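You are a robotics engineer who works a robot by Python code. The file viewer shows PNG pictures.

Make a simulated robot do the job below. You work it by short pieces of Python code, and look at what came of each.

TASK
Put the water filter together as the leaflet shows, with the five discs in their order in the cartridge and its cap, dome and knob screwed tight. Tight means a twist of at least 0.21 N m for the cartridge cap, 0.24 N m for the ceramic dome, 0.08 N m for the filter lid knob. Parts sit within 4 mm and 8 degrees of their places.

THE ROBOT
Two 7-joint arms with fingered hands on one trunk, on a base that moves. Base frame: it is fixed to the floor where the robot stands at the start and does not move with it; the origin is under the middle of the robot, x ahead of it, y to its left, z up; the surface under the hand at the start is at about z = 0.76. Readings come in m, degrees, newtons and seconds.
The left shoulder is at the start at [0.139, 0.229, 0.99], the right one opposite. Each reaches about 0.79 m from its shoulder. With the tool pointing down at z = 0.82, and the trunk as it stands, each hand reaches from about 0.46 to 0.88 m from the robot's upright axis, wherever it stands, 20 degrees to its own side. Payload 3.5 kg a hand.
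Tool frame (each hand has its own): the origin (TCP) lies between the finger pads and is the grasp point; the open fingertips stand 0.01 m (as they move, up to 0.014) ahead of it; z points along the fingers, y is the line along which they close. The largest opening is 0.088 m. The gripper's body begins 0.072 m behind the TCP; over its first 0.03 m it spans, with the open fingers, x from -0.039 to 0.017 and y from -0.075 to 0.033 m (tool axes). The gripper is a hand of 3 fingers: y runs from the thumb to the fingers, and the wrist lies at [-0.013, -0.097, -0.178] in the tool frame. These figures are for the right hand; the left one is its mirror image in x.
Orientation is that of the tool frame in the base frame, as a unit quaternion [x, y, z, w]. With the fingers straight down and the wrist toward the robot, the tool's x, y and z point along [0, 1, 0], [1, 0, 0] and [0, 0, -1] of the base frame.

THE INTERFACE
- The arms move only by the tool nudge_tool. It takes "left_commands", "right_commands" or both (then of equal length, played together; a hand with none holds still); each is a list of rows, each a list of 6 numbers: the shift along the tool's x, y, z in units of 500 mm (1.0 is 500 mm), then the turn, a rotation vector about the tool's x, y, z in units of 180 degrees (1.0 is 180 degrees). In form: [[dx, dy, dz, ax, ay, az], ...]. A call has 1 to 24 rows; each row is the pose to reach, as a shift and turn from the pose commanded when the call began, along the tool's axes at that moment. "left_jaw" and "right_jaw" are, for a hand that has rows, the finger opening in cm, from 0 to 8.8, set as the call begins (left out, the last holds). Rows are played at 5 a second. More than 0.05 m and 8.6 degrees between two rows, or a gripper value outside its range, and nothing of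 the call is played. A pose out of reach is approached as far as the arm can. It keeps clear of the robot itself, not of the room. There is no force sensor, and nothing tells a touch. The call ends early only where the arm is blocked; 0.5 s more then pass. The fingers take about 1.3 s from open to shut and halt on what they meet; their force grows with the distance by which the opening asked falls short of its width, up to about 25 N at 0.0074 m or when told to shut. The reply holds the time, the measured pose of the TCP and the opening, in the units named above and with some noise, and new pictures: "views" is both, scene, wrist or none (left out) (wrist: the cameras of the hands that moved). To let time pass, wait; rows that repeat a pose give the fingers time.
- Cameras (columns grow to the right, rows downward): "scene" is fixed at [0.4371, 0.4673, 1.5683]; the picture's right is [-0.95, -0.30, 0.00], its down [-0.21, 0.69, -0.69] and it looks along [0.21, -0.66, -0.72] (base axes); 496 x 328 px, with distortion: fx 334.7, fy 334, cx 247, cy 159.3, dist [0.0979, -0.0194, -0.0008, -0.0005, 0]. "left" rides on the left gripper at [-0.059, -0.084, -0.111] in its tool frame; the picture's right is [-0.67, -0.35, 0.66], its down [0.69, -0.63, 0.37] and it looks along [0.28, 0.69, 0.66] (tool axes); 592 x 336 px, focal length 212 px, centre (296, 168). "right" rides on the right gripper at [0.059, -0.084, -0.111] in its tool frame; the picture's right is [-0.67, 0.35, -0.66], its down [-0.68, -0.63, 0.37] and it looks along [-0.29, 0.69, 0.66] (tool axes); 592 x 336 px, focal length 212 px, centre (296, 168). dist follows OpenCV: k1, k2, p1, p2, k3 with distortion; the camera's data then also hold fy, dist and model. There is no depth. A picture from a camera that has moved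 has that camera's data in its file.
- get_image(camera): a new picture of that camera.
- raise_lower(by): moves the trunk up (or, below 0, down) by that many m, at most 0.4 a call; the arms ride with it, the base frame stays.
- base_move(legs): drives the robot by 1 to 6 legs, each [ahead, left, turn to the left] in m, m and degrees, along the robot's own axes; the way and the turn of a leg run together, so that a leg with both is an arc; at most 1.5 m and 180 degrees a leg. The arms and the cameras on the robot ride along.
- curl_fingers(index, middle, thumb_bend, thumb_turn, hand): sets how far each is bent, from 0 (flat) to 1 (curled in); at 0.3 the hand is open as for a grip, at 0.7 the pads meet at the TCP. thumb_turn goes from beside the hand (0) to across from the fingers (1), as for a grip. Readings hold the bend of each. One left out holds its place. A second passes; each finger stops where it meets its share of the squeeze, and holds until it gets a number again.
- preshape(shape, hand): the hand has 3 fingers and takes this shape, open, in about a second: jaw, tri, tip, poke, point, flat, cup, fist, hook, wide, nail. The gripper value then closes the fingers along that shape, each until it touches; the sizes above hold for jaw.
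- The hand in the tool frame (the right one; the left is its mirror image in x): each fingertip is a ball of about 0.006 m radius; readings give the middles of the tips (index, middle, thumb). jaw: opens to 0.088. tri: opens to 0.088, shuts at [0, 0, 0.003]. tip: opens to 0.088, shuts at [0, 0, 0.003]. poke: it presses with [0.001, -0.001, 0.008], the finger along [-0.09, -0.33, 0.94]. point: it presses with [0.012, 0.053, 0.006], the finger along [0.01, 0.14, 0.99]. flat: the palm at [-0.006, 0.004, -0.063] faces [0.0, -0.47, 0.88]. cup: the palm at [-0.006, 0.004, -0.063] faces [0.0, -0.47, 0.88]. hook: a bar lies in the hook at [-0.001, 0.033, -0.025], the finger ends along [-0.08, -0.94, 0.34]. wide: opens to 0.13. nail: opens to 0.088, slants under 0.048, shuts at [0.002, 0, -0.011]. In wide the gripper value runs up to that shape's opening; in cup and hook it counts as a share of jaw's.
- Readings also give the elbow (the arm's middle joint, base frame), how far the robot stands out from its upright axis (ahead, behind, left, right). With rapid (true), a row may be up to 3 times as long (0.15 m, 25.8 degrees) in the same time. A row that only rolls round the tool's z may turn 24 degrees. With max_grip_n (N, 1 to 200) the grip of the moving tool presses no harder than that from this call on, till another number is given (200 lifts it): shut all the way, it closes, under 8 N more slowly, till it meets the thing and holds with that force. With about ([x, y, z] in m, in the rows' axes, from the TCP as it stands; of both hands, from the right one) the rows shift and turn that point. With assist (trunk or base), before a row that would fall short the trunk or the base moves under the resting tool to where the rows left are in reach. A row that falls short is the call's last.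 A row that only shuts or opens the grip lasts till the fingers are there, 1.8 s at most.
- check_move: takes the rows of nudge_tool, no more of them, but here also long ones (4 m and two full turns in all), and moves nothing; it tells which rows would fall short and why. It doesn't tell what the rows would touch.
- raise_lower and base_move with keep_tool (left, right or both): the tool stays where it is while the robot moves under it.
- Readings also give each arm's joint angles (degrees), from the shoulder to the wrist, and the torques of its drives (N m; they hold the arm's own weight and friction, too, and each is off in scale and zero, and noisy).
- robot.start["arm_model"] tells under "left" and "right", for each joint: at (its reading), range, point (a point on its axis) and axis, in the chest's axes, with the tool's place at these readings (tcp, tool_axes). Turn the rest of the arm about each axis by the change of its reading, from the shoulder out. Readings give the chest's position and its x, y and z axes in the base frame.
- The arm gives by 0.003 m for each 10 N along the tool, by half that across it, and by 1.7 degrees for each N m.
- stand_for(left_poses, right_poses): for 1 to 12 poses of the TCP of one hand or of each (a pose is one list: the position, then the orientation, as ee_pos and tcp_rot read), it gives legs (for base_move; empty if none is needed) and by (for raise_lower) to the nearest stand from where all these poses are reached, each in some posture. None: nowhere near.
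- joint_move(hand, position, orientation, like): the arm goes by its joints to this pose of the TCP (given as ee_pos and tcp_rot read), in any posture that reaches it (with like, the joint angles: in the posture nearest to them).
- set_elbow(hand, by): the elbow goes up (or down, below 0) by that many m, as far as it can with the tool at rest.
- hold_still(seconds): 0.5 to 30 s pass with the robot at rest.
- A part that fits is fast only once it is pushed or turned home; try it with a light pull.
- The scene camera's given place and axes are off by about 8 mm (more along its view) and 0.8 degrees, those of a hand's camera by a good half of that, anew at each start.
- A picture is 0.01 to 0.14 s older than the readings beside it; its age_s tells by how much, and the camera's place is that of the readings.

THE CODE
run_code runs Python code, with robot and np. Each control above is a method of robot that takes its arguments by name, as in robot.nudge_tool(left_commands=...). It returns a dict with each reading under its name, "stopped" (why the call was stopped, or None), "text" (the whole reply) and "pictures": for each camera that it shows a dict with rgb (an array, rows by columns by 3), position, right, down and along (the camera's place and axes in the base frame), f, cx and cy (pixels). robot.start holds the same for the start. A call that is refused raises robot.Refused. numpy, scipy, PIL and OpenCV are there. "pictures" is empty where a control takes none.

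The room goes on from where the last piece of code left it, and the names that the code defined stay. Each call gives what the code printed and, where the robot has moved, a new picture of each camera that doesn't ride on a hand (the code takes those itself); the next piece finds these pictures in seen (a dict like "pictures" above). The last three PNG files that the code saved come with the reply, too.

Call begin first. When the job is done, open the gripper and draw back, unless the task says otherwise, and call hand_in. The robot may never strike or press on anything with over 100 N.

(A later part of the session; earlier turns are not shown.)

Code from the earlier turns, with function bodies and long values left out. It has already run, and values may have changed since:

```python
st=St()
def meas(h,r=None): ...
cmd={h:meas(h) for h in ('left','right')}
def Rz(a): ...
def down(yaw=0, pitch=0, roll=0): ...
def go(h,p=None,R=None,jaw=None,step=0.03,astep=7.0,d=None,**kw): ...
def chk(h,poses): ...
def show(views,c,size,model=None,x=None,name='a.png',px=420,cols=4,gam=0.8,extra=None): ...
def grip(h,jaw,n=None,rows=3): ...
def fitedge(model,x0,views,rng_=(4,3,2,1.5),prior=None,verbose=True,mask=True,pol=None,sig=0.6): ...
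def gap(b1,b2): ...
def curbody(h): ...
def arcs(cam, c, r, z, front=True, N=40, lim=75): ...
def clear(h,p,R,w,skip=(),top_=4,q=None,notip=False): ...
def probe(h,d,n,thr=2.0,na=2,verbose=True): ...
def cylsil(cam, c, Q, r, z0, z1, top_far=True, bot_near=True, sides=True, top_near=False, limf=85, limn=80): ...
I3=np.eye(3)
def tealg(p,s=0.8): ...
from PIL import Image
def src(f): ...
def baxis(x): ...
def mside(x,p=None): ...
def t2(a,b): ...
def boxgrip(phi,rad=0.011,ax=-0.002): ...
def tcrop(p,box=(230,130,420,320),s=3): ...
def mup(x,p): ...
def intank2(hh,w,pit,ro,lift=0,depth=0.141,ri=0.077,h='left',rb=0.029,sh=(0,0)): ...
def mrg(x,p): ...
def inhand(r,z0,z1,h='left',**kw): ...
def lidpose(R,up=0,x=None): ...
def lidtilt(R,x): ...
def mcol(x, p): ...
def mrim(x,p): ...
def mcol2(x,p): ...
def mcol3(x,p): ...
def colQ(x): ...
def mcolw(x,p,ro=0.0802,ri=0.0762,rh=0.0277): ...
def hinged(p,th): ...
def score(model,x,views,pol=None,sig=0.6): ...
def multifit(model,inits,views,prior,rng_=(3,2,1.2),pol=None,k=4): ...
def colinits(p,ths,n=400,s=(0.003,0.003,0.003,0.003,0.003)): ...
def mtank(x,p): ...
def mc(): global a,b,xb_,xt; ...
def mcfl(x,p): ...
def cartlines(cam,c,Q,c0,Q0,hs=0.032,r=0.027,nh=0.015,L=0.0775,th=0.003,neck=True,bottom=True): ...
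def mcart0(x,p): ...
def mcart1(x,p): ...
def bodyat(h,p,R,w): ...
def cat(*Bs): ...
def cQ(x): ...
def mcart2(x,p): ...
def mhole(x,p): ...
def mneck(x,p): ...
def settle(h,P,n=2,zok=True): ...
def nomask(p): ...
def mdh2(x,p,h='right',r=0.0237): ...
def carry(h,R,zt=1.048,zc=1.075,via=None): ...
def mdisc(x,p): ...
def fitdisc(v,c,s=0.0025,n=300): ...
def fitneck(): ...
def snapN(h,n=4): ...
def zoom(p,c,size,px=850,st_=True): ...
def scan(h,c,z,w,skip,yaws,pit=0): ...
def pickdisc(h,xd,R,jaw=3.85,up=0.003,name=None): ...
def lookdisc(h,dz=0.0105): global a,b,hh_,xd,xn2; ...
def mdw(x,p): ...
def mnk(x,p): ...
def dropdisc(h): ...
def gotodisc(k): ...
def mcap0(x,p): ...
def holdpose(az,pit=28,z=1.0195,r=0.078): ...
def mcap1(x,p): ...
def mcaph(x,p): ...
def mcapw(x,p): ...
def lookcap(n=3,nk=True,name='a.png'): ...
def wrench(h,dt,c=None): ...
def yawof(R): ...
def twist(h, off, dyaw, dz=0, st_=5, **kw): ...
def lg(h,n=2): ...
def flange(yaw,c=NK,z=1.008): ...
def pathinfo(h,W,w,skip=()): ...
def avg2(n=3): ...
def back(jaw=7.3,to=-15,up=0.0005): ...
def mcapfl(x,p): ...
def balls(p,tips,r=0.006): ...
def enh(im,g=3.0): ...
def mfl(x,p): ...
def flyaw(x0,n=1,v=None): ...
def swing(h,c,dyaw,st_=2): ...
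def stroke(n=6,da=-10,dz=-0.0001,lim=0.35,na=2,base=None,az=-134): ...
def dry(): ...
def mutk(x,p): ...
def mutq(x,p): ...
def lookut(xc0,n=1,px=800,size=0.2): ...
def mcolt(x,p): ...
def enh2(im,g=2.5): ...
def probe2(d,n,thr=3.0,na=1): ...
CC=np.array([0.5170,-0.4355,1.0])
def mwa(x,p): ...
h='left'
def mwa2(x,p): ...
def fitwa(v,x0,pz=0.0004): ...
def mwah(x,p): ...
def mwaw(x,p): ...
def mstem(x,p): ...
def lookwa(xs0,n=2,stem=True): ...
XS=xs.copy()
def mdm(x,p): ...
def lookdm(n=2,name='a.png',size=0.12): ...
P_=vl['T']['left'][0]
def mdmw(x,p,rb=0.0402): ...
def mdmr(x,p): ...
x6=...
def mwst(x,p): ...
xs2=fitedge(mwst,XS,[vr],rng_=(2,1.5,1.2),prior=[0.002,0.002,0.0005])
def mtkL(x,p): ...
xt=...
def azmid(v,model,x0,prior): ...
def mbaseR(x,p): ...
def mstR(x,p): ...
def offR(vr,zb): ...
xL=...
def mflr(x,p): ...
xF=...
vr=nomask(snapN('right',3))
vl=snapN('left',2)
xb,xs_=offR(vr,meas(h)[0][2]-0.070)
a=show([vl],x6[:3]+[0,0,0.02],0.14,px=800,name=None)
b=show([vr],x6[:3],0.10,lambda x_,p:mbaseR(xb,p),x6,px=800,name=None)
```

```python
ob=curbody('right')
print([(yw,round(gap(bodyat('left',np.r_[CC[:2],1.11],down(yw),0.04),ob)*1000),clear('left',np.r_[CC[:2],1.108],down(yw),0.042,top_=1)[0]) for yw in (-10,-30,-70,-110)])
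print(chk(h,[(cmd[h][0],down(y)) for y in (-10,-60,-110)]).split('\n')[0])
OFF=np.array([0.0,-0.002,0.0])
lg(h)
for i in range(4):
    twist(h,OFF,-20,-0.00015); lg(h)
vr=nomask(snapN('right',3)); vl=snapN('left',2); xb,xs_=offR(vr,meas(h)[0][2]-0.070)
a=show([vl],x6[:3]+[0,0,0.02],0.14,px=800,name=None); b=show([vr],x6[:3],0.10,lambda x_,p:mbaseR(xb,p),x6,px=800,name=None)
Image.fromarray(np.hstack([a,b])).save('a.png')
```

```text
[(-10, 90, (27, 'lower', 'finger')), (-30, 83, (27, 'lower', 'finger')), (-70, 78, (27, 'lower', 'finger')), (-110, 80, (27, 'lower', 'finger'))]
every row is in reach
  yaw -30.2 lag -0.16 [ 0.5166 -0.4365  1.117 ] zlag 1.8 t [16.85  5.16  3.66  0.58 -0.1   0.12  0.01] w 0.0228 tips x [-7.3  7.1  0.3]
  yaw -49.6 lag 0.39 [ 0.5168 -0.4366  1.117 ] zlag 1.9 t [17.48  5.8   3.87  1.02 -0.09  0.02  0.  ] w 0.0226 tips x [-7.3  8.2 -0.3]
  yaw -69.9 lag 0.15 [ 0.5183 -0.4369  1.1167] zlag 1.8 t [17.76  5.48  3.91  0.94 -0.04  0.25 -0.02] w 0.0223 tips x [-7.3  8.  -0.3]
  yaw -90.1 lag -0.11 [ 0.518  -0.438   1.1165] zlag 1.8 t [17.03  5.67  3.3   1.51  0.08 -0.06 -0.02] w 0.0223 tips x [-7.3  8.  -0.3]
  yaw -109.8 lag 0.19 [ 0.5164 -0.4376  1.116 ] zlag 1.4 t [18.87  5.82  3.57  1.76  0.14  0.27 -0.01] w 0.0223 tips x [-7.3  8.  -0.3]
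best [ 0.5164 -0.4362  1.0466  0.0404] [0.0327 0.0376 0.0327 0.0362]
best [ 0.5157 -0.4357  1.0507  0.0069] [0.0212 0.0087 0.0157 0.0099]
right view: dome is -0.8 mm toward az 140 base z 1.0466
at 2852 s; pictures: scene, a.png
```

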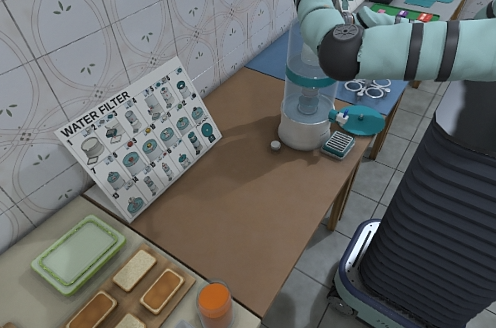

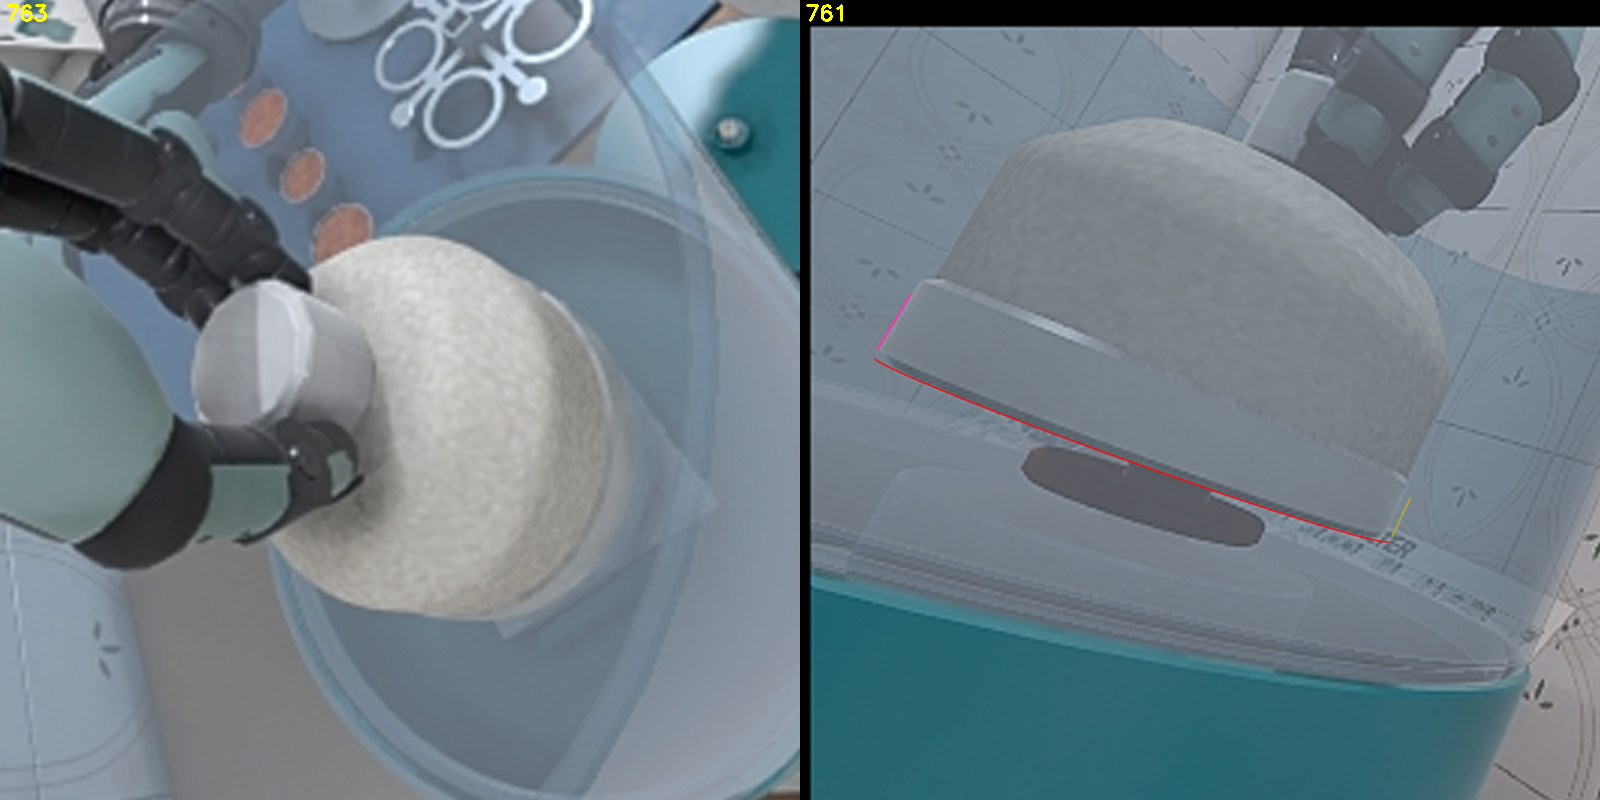

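```python
go(h,d=[0,0,0.0012],quiet=True)
grip(h,4.0,n=200)
vr1=nomask(snapN('right',2)); xb,xs_=offR(vr1,1.0465)
twist(h,OFF,100,0,st_=8); lg(h)
vr=nomask(snapN('right',2)); vl=snapN('left',2); xb,xs_=offR(vr,1.0465)
a=show([vl],x6[:3]+[0,0,0.02],0.14,px=800,name=None); b=show([vr],x6[:3],0.10,lambda x_,p:mbaseR(xb,p),x6,px=800,name=None)
Image.fromarray(np.hstack([a,b])).save('a.png')
```

```text
left p [ 0.5163 -0.4378  1.1156] err mm [-1.3 -2.1 -0.2] deg 0.3 w 0.0397 q [72.8, 35.0, -55.4, 77.5, 124.3, -83.8, -17.6] t 2853.9
   tips [[-0.0069, 0.0254, 0.004], [0.0081, 0.0265, 0.003], [-0.0003, -0.0275, 0.0037]] bend [0.51, 0.52, 0.52, 1.0]
best [ 0.5165 -0.4359  1.0465  0.0391] [0.0329 0.0326 0.0351 0.0344]
best [ 0.5158 -0.4357  1.0507  0.0067] [0.023  0.0098 0.0095 0.0103]
right view: dome is -0.6 mm toward az 140 base z 1.0465
  yaw -9.8 lag 0.18 [ 0.5187 -0.4364  1.1169] zlag 1.1 t [18.48  5.86  4.2   0.08 -0.46 -0.18  0.  ] w 0.0398 tips x [-6.9  8.1 -0.3]
best [ 0.516  -0.4357  1.0466  0.0398] [0.0321 0.0454 0.0344 0.0325]
best [ 0.5158 -0.4357  1.0507  0.0068] [0.0223 0.0098 0.0084 0.0102]
right view: dome is -0.2 mm toward az 140 base z 1.0466
at 2861 s; pictures: scene, a.png
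```

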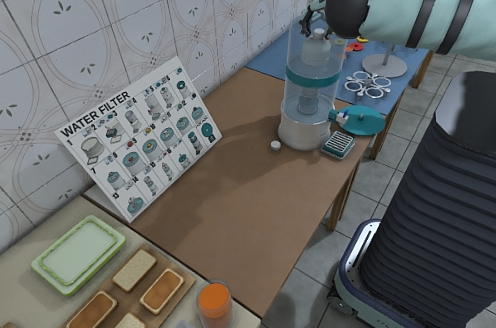

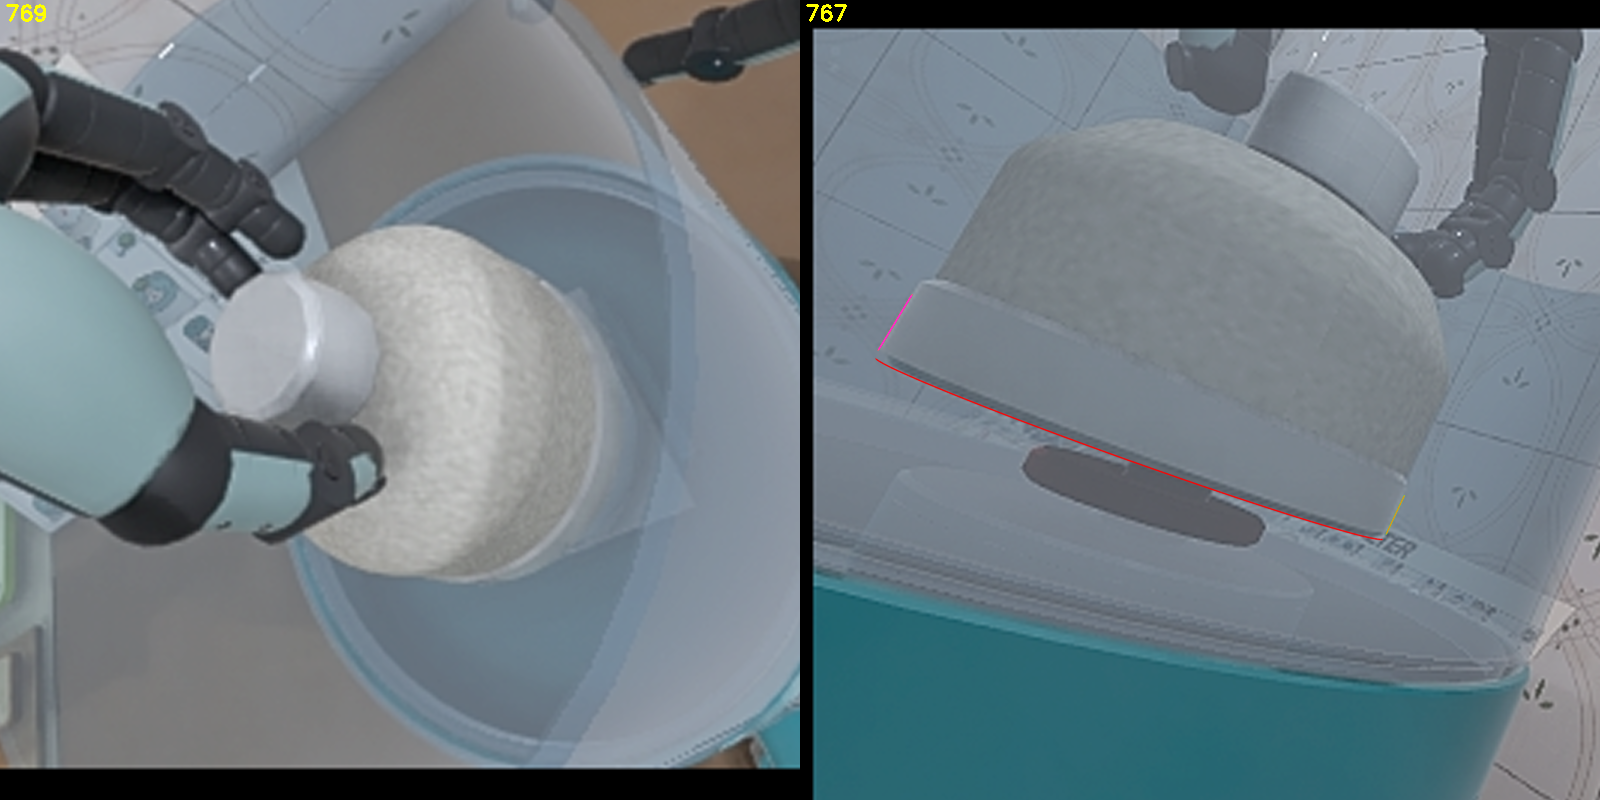

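```python
BD={}
def dry2(y0=-10,y1=-110,da=-20):
    for i in range(int(round((y1-y0)/da))):
        twist(h,OFF,da); a=avg2(2); BD[int(round(yawof(cmd[h][1])))]=a
    twist(h,OFF,y0-y1,0,st_=8)
def stroke1(n,da,dz,lim,na=1,base=None):
    base=BD if base is None else base; out=[]
    for i in range(n):
        twist(h,OFF,da,dz); a=avg2(na); ys=sorted(base); y=yawof(cmd[h][1])
        bl=np.array([np.interp(y,ys,[base[k]['tl'][j] for k in ys]) for j in range(7)]); W=wrench(h,a['tl']-bl)
        print('  yaw %.1f'%a['y'],a['p'].round(4),'F',W[:3].round(1),'Mz %.2f'%W[5],'w %.4f'%a['w'])
        out.append(W)
        if abs(W[5])>lim: break
    return out
import io,contextlib
def basez(z0,n=2):
    vr=nomask(snapN('right',n))
    with contextlib.redirect_stdout(io.StringIO()):
        xb=multifit(mbaseR,[np.array([0.516,-0.4357,z0+dz,0.040]) for dz in (-0.0012,-0.0006,0,0.0006)],[vr],prior=[0.001,0.001,0.003,0.0005],rng_=(1.5,1.2),k=2)
    return xb,vr
def gripq(jaw,n=None,rows=3):
    with contextlib.redirect_stdout(io.StringIO()): grip(h,jaw,n,rows)
dry2()
zb=1.0466; TOT=80
for s_ in range(2):
    gripq(0.0,15,4); go(h,d=[0,0,-0.0006],quiet=True)
    o=stroke1(5,-20,-0.00012,0.2); TOT+=20*len(o)
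    go(h,d=[0,0,0.0006],quiet=True); gripq(4.0,200)
    xb,vr=basez(zb-0.0005); zb=xb[2]; print('total',TOT,'base z %.4f'%zb,xb[:2].round(4))
    twist(h,OFF,-10-yawof(cmd[h][1]),0,st_=8)
    if len(o)<5: break
vl=snapN('left',2)
a=show([vl],x6[:3]+[0,0,0.0],0.14,lambda x_,p:flange(-21.4,c=np.array([0.516,-0.4357])),x6,px=800,name=None); b=show([vr],x6[:3],0.10,lambda x_,p:mbaseR(xb,p),x6,px=800,name=None)
Image.fromarray(np.hstack([a,b])).save('a.png')
```

```text
yaw -29.7 [ 0.5185 -0.4365  1.1137] F [-1.1  0.1 -0.4] Mz -0.02 w 0.0223
  yaw -49.5 [ 0.5172 -0.4373  1.1143] F [ 1.6 -0.5  0.5] Mz -0.04 w 0.0220
  yaw -69.9 [ 0.5173 -0.4377  1.1155] F [ 0.6 -0.6 -0.8] Mz -0.08 w 0.0220
  yaw -89.7 [ 0.517  -0.4379  1.1155] F [ 0.9 -3.1 -1.5] Mz 0.08 w 0.0217
  yaw -109.9 [ 0.5162 -0.4366  1.1152] F [ 1.5 -2.9 -2.3] Mz -0.02 w 0.0217
total 180 base z 1.0459 [ 0.517  -0.4356]
  yaw -29.5 [ 0.5178 -0.4374  1.1158] F [ 0.6  0.5 -1.3] Mz -0.09 w 0.0220
  yaw -49.5 [ 0.519  -0.4379  1.1156] F [1.5 0.3 0.3] Mz -0.18 w 0.0219
  yaw -69.9 [ 0.5173 -0.4382  1.1152] F [ 0.4  1.3 -0.4] Mz -0.07 w 0.0223
  yaw -89.9 [ 0.5172 -0.4392  1.1142] F [ 0.4  1.5 -0.4] Mz -0.01 w 0.0222
  yaw -109.9 [ 0.5158 -0.4371  1.1143] F [ 0.4  0.6 -1.8] Mz 0.01 w 0.0222
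total 280 base z 1.0455 [ 0.5163 -0.4356]
at 2910 s; pictures: scene, a.png
```

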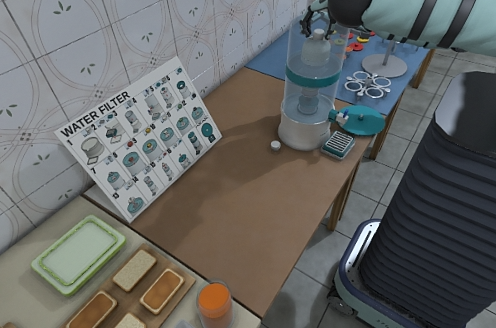

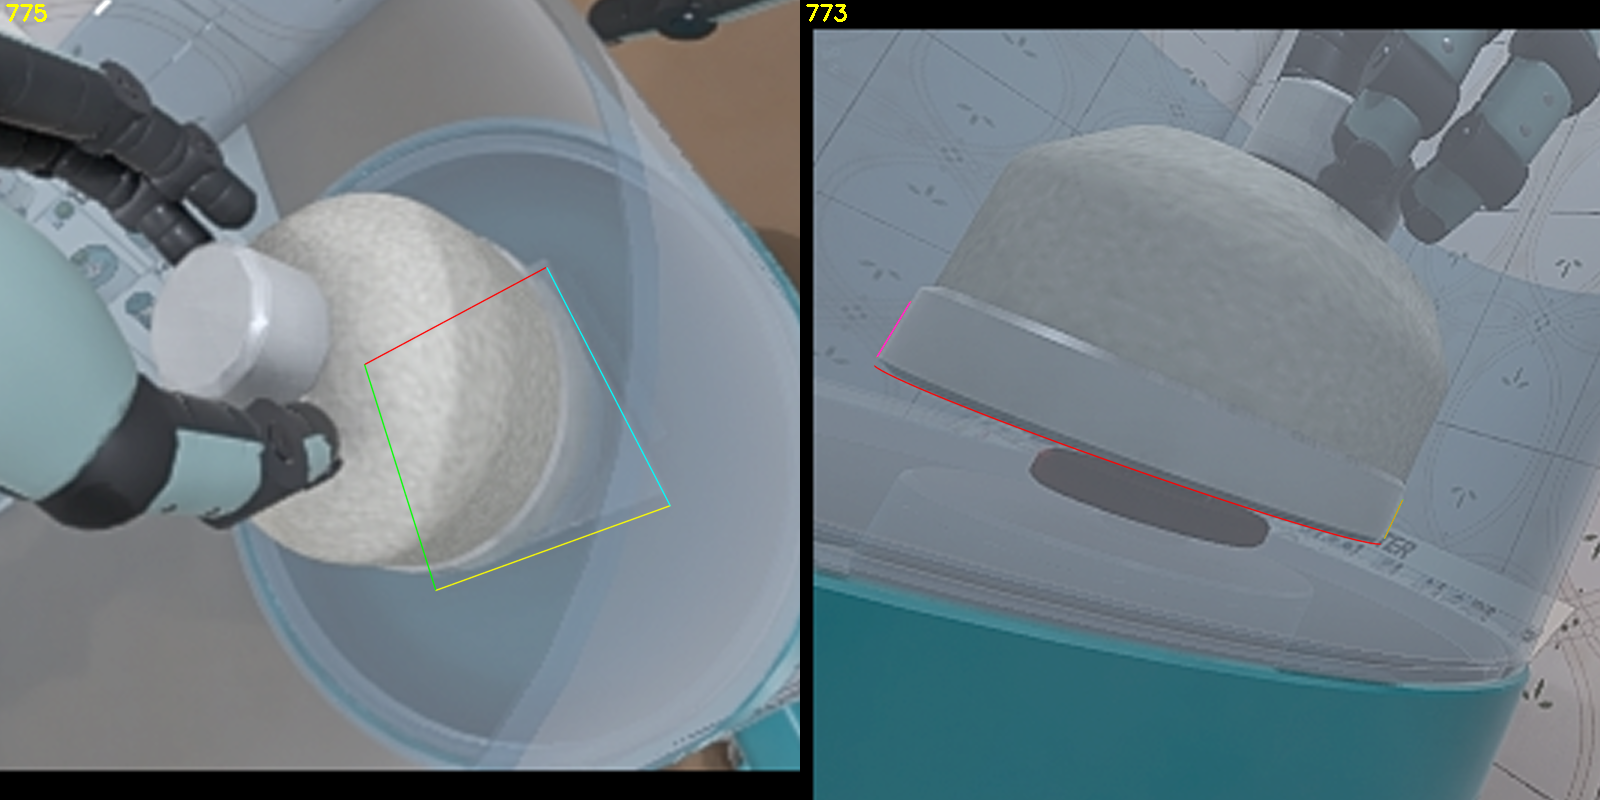

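```python
def runstrokes(n,lim=0.2):
    global zb,TOT,vr,xb
    for s_ in range(n):
        gripq(0.0,15,4); go(h,d=[0,0,-0.0006],quiet=True)
        o=stroke1(5,-20,-0.00011,lim,na=2); TOT+=20*len(o)
        go(h,d=[0,0,0.0006],quiet=True); gripq(4.0,200)
        xb,vr=basez(zb-0.0005); zb=xb[2]; print('total',TOT,'base z %.4f'%zb,xb[:2].round(4))
        twist(h,OFF,-10-yawof(cmd[h][1]),0,st_=8)
        if len(o)<5 or abs(o[-1][5])>lim: break
    vl=snapN('left',2)
    a=show([vl],x6[:3]+[0,0,0.0],0.14,lambda x_,p:flange(-21.4,c=np.array([0.516,-0.4357])),x6,px=800,name=None); b=show([vr],x6[:3],0.10,lambda x_,p:mbaseR(xb,p),x6,px=800,name=None)
    Image.fromarray(np.hstack([a,b])).save('a.png'); return vl
vl=runstrokes(4)
```

```text
yaw -29.8 [ 0.5186 -0.4376  1.114 ] F [ 2.6  2.  -0.8] Mz -0.21 w 0.0220
total 300 base z 1.0454 [ 0.5167 -0.4355]
at 2919 s; pictures: scene, a.png
```

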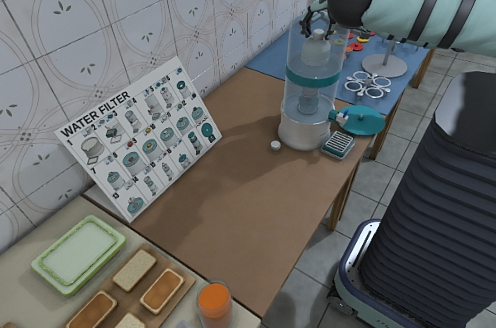

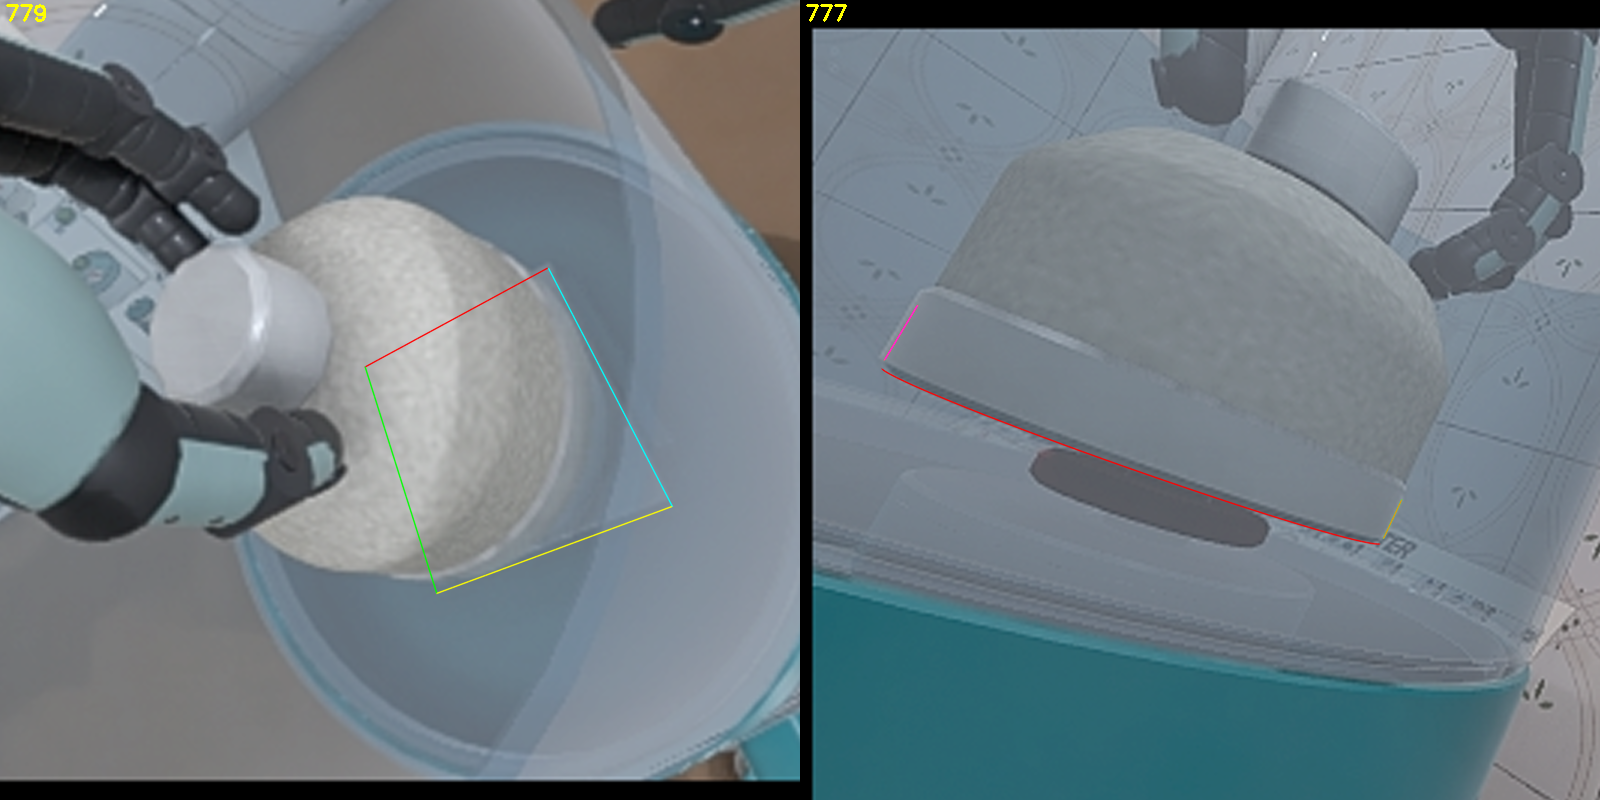

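```python
def stroke1(n,da,dz,lim,na=1,base=None,hard=0.38):
    base=BD if base is None else base; out=[]
    for i in range(n):
        twist(h,OFF,da,dz); a=avg2(na); ys=sorted(base); y=yawof(cmd[h][1])
        bl=np.array([np.interp(y,ys,[base[k]['tl'][j] for k in ys]) for j in range(7)]); W=wrench(h,a['tl']-bl)
        print('  yaw %.1f'%a['y'],a['p'].round(4),'F',W[:3].round(1),'Mz %.2f'%W[5],'w %.4f'%a['w'])
        out.append(W)
        if -W[5]>hard or (len(out)>1 and -W[5]>lim and -out[-2][5]>lim): break
    return out
go(h,d=[-0.0007,0.0007,0],quiet=True)
vl=runstrokes(3,lim=0.17)
```

```text
yaw -29.6 [ 0.519  -0.4366  1.1149] F [ 2.   1.2 -0.6] Mz -0.11 w 0.0225
  yaw -50.0 [ 0.5167 -0.4369  1.1136] F [ 2.4  0.3 -0.7] Mz -0.23 w 0.0229
  yaw -69.8 [ 0.5161 -0.4365  1.1138] F [1.  0.3 1.3] Mz -0.17 w 0.0228
  yaw -89.7 [ 0.5156 -0.4364  1.1134] F [ 1.5  0.7 -0.4] Mz -0.02 w 0.0227
  yaw -109.7 [ 0.5147 -0.4374  1.1135] F [ 0.6 -1.1  0.3] Mz -0.12 w 0.0231
total 400 base z 1.0449 [ 0.5162 -0.4356]
  yaw -29.8 [ 0.5171 -0.4374  1.1139] F [ 2.  -1.7 -1.6] Mz -0.13 w 0.0227
  yaw -49.6 [ 0.5168 -0.4374  1.1138] F [ 2.  -2.2 -1.2] Mz -0.09 w 0.0227
  yaw -69.9 [ 0.517  -0.4373  1.1146] F [ 1.8 -3.4 -2. ] Mz -0.08 w 0.0216
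  yaw -89.8 [ 0.517  -0.437   1.1132] F [ 0.6 -2.6 -1.2] Mz -0.07 w 0.0215
  yaw -110.0 [ 0.516  -0.4374  1.1139] F [ 1.4 -3.  -1.5] Mz -0.14 w 0.0220
total 500 base z 1.0442 [ 0.5164 -0.4357]
  yaw -29.7 [ 0.5183 -0.4367  1.1122] F [-0.3 -0.  -0.7] Mz -0.08 w 0.0201
  yaw -49.7 [ 0.518  -0.4383  1.1133] F [-0.4 -1.3 -1.6] Mz -0.10 w 0.0192
  yaw -69.7 [ 0.5178 -0.439   1.1132] F [ 0.8 -1.7 -1.2] Mz -0.13 w 0.0191
  yaw -89.5 [ 0.5169 -0.4376  1.1122] F [ 0.7  0.3 -1.2] Mz -0.05 w 0.0191
  yaw -110.0 [ 0.5166 -0.4366  1.113 ] F [ 0.1  0.3 -1.5] Mz -0.10 w 0.0191
total 600 base z 1.0437 [ 0.516  -0.4353]
at 2980 s; pictures: scene, a.png
```

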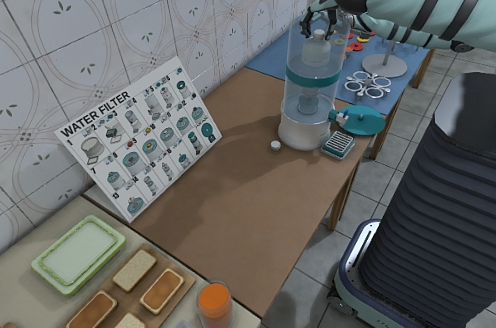

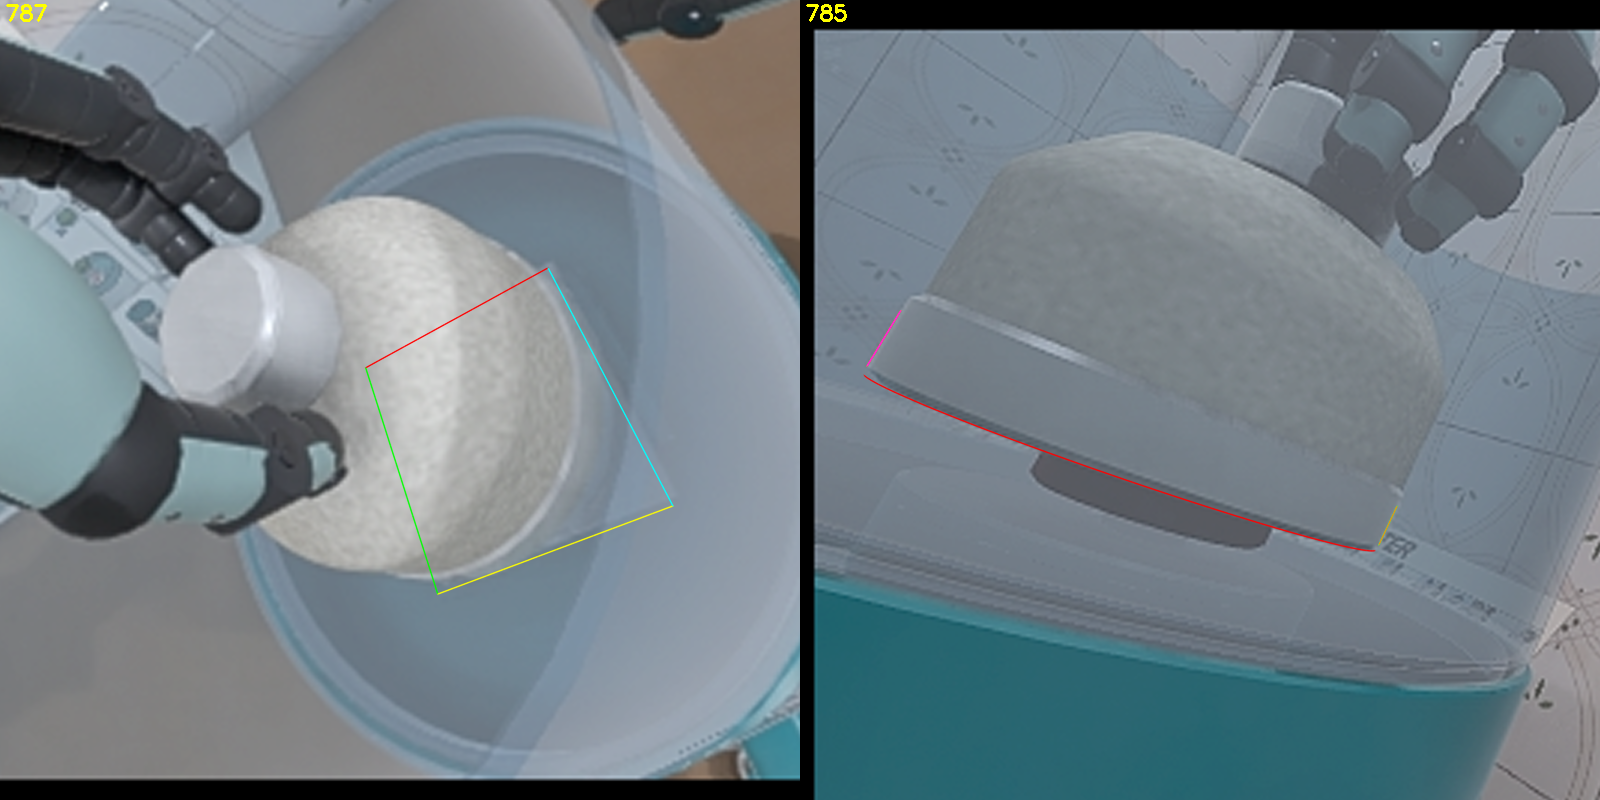

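```python
def flyaw2(x0,v):
    inits=sorted([x0+[a,b,c] for a in (-0.0015,0,0.0015) for b in (-0.0015,0,0.0015) for c in (-0.009,-0.006,-0.003,0,0.003)],key=lambda x:-score(mfl2,x,[v],None))
    return fitedge(mfl2,inits[0],[v],rng_=(1.5,1.2),prior=[0.002,0.002,0.01],verbose=False)
def mfl2(x,p):
    # only the flange's parts that the dome does not hide
    ref=getattr(mfl2,'xref',None); ref=x if ref is None else ref; cam=p['position']; t=np.linspace(-0.95,0.95,30); L=[]
    def pts(y,k):
        n=Rz(y[2]*1000+90*k)@np.array([1,0,0.]); e=np.cross([0,0,1.],n); return np.r_[y[:2],1.008]+0.033*(n[None]+t[:,None]*e[None])
    for k in range(4):
        P0=pts(ref,k); ok=np.ones(len(t),bool)
        for z in (1.043,1.06,1.08):
            s_=(z-cam[2])/(1.008-cam[2]); Q=cam[:2]+s_*(P0[:,:2]-cam[:2]); ok&=np.linalg.norm(Q-ref[:2],axis=1)>0.0435
        s_=(1.029-cam[2])/(1.008-cam[2]); Q=cam[:2]+s_*(P0[:,:2]-cam[:2]); ok&=np.linalg.norm(Q-ref[:2],axis=1)>0.034
        if ok.sum()>=4: L.append(pts(x,k)[ok])
    return L
xf=flyaw2(np.array([0.516,-0.4357,-0.0214]),vl); print(xf.round(4))
def fine(nstrokes,lim=0.17):
    global zb,TOT,vr,xb,xf
    for s_ in range(nstrokes):
        gripq(0.0,15,4); go(h,d=[0,0,-0.0008],quiet=True); hi=0; stop=False
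        for i in range(10):
            o=stroke1(1,-10,-0.00006,9,na=2); TOT+=10
            hi=hi+1 if -o[0][5]>lim else 0
            if hi>=2 or -o[0][5]>0.3: stop=True; break
        go(h,d=[0,0,0.0008],quiet=True); gripq(4.0,200)
        xb,vr=basez(zb-0.0005); zb=xb[2]
        twist(h,OFF,-10-yawof(cmd[h][1]),0,st_=8)
        vl=snapN('left',2); xf=flyaw2(xf,vl); print('total',TOT,'base z %.4f'%zb,'flange',xf.round(4))
        if stop or xf[2]<-0.026: break
    a=show([vl],x6[:3]+[0,0,0.0],0.14,mfl2,xf,px=800,name=None); b=show([vr],x6[:3],0.10,lambda x_,p:mbaseR(xb,p),x6,px=800,name=None)
    Image.fromarray(np.hstack([a,b])).save('a.png'); return vl
vl=fine(3)
```

```text
[ 0.5178 -0.4354 -0.0219]
  yaw -19.8 [ 0.519  -0.4356  1.1124] F [ 0.4  0.2 -1.5] Mz -0.05 w 0.0203
  yaw -29.7 [ 0.5191 -0.4357  1.1124] F [ 1.5  0.2 -2. ] Mz -0.28 w 0.0197
  yaw -39.9 [ 0.519  -0.4359  1.1123] F [ 0.8  0.6 -1. ] Mz -0.21 w 0.0197
total 630 base z 1.0434 flange [ 0.5189 -0.4371 -0.021 ]
at 2993 s; pictures: scene, a.png
```

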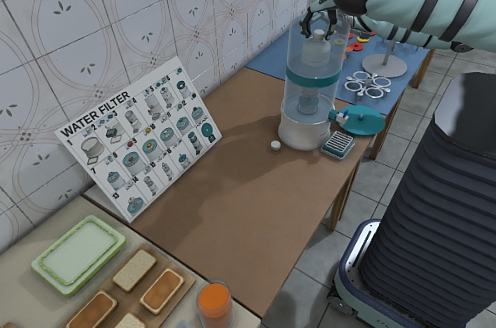

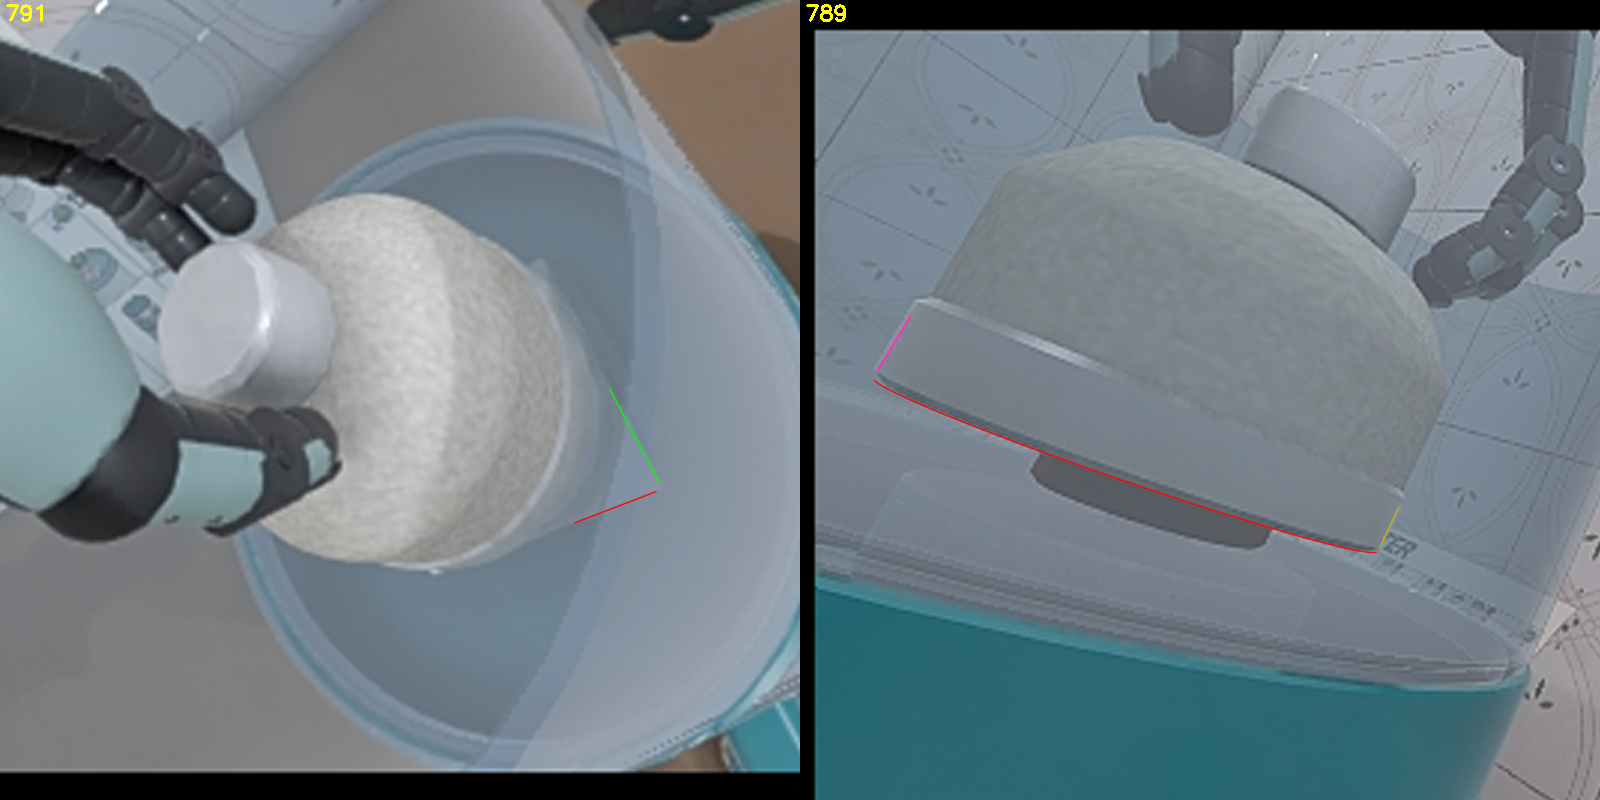

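```python
BDold=dict(BD); BD.clear()
for i in range(10):
    twist(h,OFF,-10); a=avg2(5); BD[int(round(yawof(cmd[h][1])))]=a
    k=int(round(yawof(cmd[h][1])))
    if k in BDold: print(k,'old-new',wrench(h,BDold[k]['tl']-a['tl']).round(2))
twist(h,OFF,100,0,st_=8)
vl=fine(3,lim=0.18)
```

```text
-30 old-new [-2.21 -0.28  0.34  0.04 -0.39  0.17]
-50 old-new [-1.92  0.33  0.27 -0.02 -0.32  0.15]
-70 old-new [-1.36  0.05 -0.18 -0.03 -0.28  0.19]
-90 old-new [-1.77  0.13  0.07 -0.01 -0.29  0.1 ]
-110 old-new [-1.89 -0.1  -0.01  0.02 -0.31  0.15]
  yaw -19.6 [ 0.5194 -0.4368  1.112 ] F [-0.5  1.  -1.1] Mz -0.04 w 0.0224
  yaw -29.5 [ 0.5195 -0.4371  1.1128] F [-0.6  2.9 -0.2] Mz 0.06 w 0.0224
  yaw -39.7 [ 0.5192 -0.4376  1.113 ] F [ 0.8  1.9 -0.5] Mz -0.10 w 0.0218
  yaw -50.0 [ 0.5192 -0.4372  1.1133] F [ 1.5  3.4 -0.1] Mz -0.15 w 0.0206
  yaw -59.6 [ 0.519  -0.4375  1.1131] F [ 0.1  0.5 -0.4] Mz 0.05 w 0.0209
  yaw -69.5 [ 0.5187 -0.4375  1.113 ] F [ 0.9  0.7 -1.6] Mz -0.03 w 0.0209
  yaw -79.8 [ 0.5175 -0.4376  1.1122] F [ 0.4  0.9 -1.2] Mz -0.01 w 0.0209
  yaw -89.8 [ 0.5176 -0.4375  1.1122] F [ 2.6  1.3 -0.9] Mz -0.07 w 0.0209
  yaw -99.8 [ 0.517  -0.4375  1.1121] F [ 0.   0.3 -1.1] Mz -0.02 w 0.0209
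  yaw -109.9 [ 0.517  -0.4374  1.112 ] F [ 1.9  0.4 -1.6] Mz 0.04 w 0.0209
total 730 base z 1.0430 flange [ 0.5177 -0.4372 -0.0214]
  yaw -19.8 [ 0.5196 -0.4376  1.1125] F [ 1.6  1.1 -0.6] Mz -0.09 w 0.0206
  yaw -29.8 [ 0.5194 -0.4381  1.1124] F [ 2.4  1.5 -2.3] Mz -0.01 w 0.0206
  yaw -39.8 [ 0.5192 -0.4391  1.1115] F [ 3.3  1.3 -0.9] Mz -0.22 w 0.0210
  yaw -49.8 [ 0.519  -0.4389  1.1114] F [ 1.5  2.4 -0.6] Mz -0.07 w 0.0194
  yaw -59.8 [ 0.5188 -0.4394  1.1115] F [ 2.8  1.4 -0.6] Mz -0.06 w 0.0204
  yaw -69.6 [ 0.5186 -0.4392  1.1113] F [ 3.7  1.1 -2.3] Mz -0.18 w 0.0207
  yaw -79.8 [ 0.5174 -0.438   1.1115] F [ 3.4  2.3 -2. ] Mz -0.17 w 0.0214
  yaw -89.8 [ 0.5182 -0.4373  1.1111] F [ 2.1  1.3 -2.3] Mz -0.11 w 0.0210
  yaw -99.9 [ 0.518  -0.4372  1.1112] F [ 1.3  0.3 -1.5] Mz -0.12 w 0.0210
  yaw -110.1 [ 0.518  -0.4368  1.111 ] F [ 3.   1.1 -2.5] Mz -0.08 w 0.0210
total 830 base z 1.0426 flange [ 0.5191 -0.4371 -0.0215]
  yaw -20.0 [ 0.5209 -0.4355  1.1102] F [-2.3  0.1 -4. ] Mz -0.07 w 0.0196
  yaw -29.5 [ 0.519  -0.4375  1.1107] F [-0.6  1.5 -0.9] Mz -0.10 w 0.0200
  yaw -39.8 [ 0.5191 -0.4376  1.1106] F [ 0.7  2.2 -1.1] Mz -0.15 w 0.0205
  yaw -49.9 [ 0.5196 -0.4383  1.1109] F [ 0.7  0.5 -1.4] Mz -0.13 w 0.0190
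  yaw -59.6 [ 0.5198 -0.4387  1.1104] F [-0.1  1.  -0.4] Mz 0.01 w 0.0203
  yaw -69.6 [ 0.5193 -0.4387  1.1105] F [ 2.3  2.8 -0.3] Mz -0.13 w 0.0196
  yaw -79.9 [ 0.5192 -0.4384  1.1107] F [ 3.2  2.6 -0.7] Mz -0.14 w 0.0192
  yaw -89.9 [ 0.5184 -0.4373  1.1101] F [ 2.9  4.3 -2.6] Mz -0.25 w 0.0192
  yaw -100.0 [ 0.517  -0.4375  1.1116] F [ 2.5  4.3 -1.2] Mz -0.17 w 0.0192
  yaw -110.0 [ 0.5171 -0.4383  1.1104] F [ 3.4  2.2 -2.9] Mz -0.10 w 0.0192
total 930 base z 1.0422 flange [ 0.5172 -0.4364 -0.0223]
at 3111 s; pictures: scene, a.png
```

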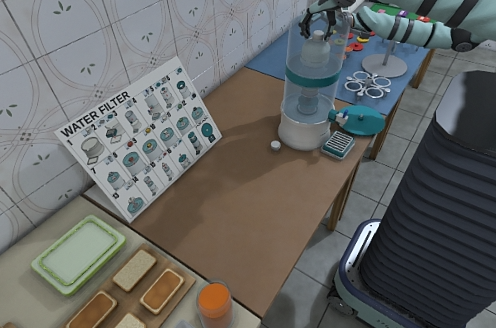

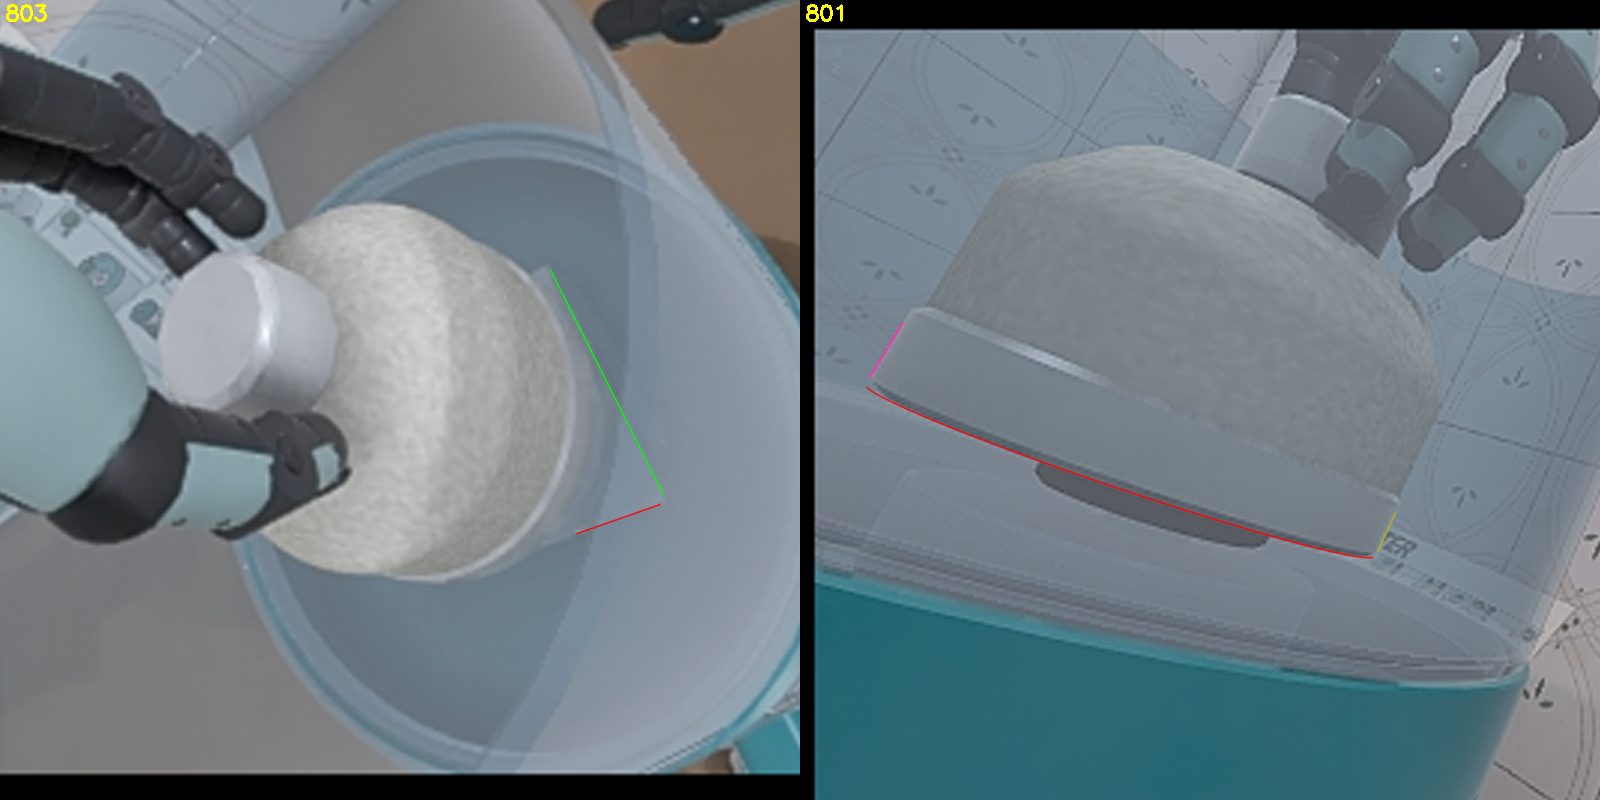

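```python
def reltwist(jaw=4.0,n=4):
    a1=avg2(n); gripq(jaw,200); a0=avg2(n); W=wrench(h,a1['tl']-a0['tl']); print('   release: F',W[:3].round(1),'M',W[3:].round(2)); return W,a1,a0
def fine2(nstrokes,fl=-0.0265,gn=15):
    global zb,TOT,vr,xb,xf
    for s_ in range(nstrokes):
        gripq(0.0,gn,4); go(h,d=[0,0,-0.0008],quiet=True); stop=False
        for i in range(5):
            twist(h,OFF,-20,-0.0001); TOT+=20
            v=snapN('left',2); x_=flyaw2(xf,v); print('  yaw %.0f'%yawof(cmd[h][1]),'flange %.1f'%(x_[2]*1000),'w',st.r['left_grip_width'])
            if x_[2]<fl: stop=True; break
        W,_,_=reltwist(); go(h,d=[0,0,0.0008],quiet=True)
        xb,vr=basez(zb-0.0004); dz=xb[2]-zb; zb=xb[2]
        twist(h,OFF,-10-yawof(cmd[h][1]),0,st_=8)
        vl=snapN('left',2); xf=flyaw2(xf,vl); print('total',TOT,'base z %.4f'%zb,'flange',xf.round(4))
        if stop or xf[2]<fl or -W[5]>0.17: break
    a=show([vl],x6[:3]+[0,0,0.0],0.14,mfl2,xf,px=800,name=None); b=show([vr],x6[:3],0.10,lambda x_,p:mbaseR(xb,p),x6,px=800,name=None)
    Image.fromarray(np.hstack([a,b])).save('a.png'); return vl
go(h,d=[-0.0012,0.0003,0],quiet=True); print(st.r['left_joint angles'])
vl=fine2(3)
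```

```text
[100.3, 35.3, -94.8, 98.9, 87.5, -86.2, 125.7]
  yaw -30 flange -22.1 w 0.0213
  yaw -50 flange -22.0 w 0.0198
  yaw -70 flange -22.6 w 0.0206
  yaw -90 flange -22.3 w 0.0203
  yaw -110 flange -22.4 w 0.0208
   release: F [ 0.8 -1.1 -0.7] M [ 0.04 -0.05 -0.02]
total 1030 base z 1.0416 flange [ 0.5179 -0.4367 -0.0224]
  yaw -30 flange -22.3 w 0.0213
  yaw -50 flange -22.4 w 0.021
  yaw -70 flange -22.6 w 0.0208
  yaw -90 flange -22.6 w 0.0213
  yaw -110 flange -22.9 w 0.0212
   release: F [-0.2 -1.9 -1.8] M [ 0.04  0.04 -0.28]
total 1130 base z 1.0414 flange [ 0.5198 -0.4383 -0.0231]
at 3161 s; pictures: scene, a.png
```

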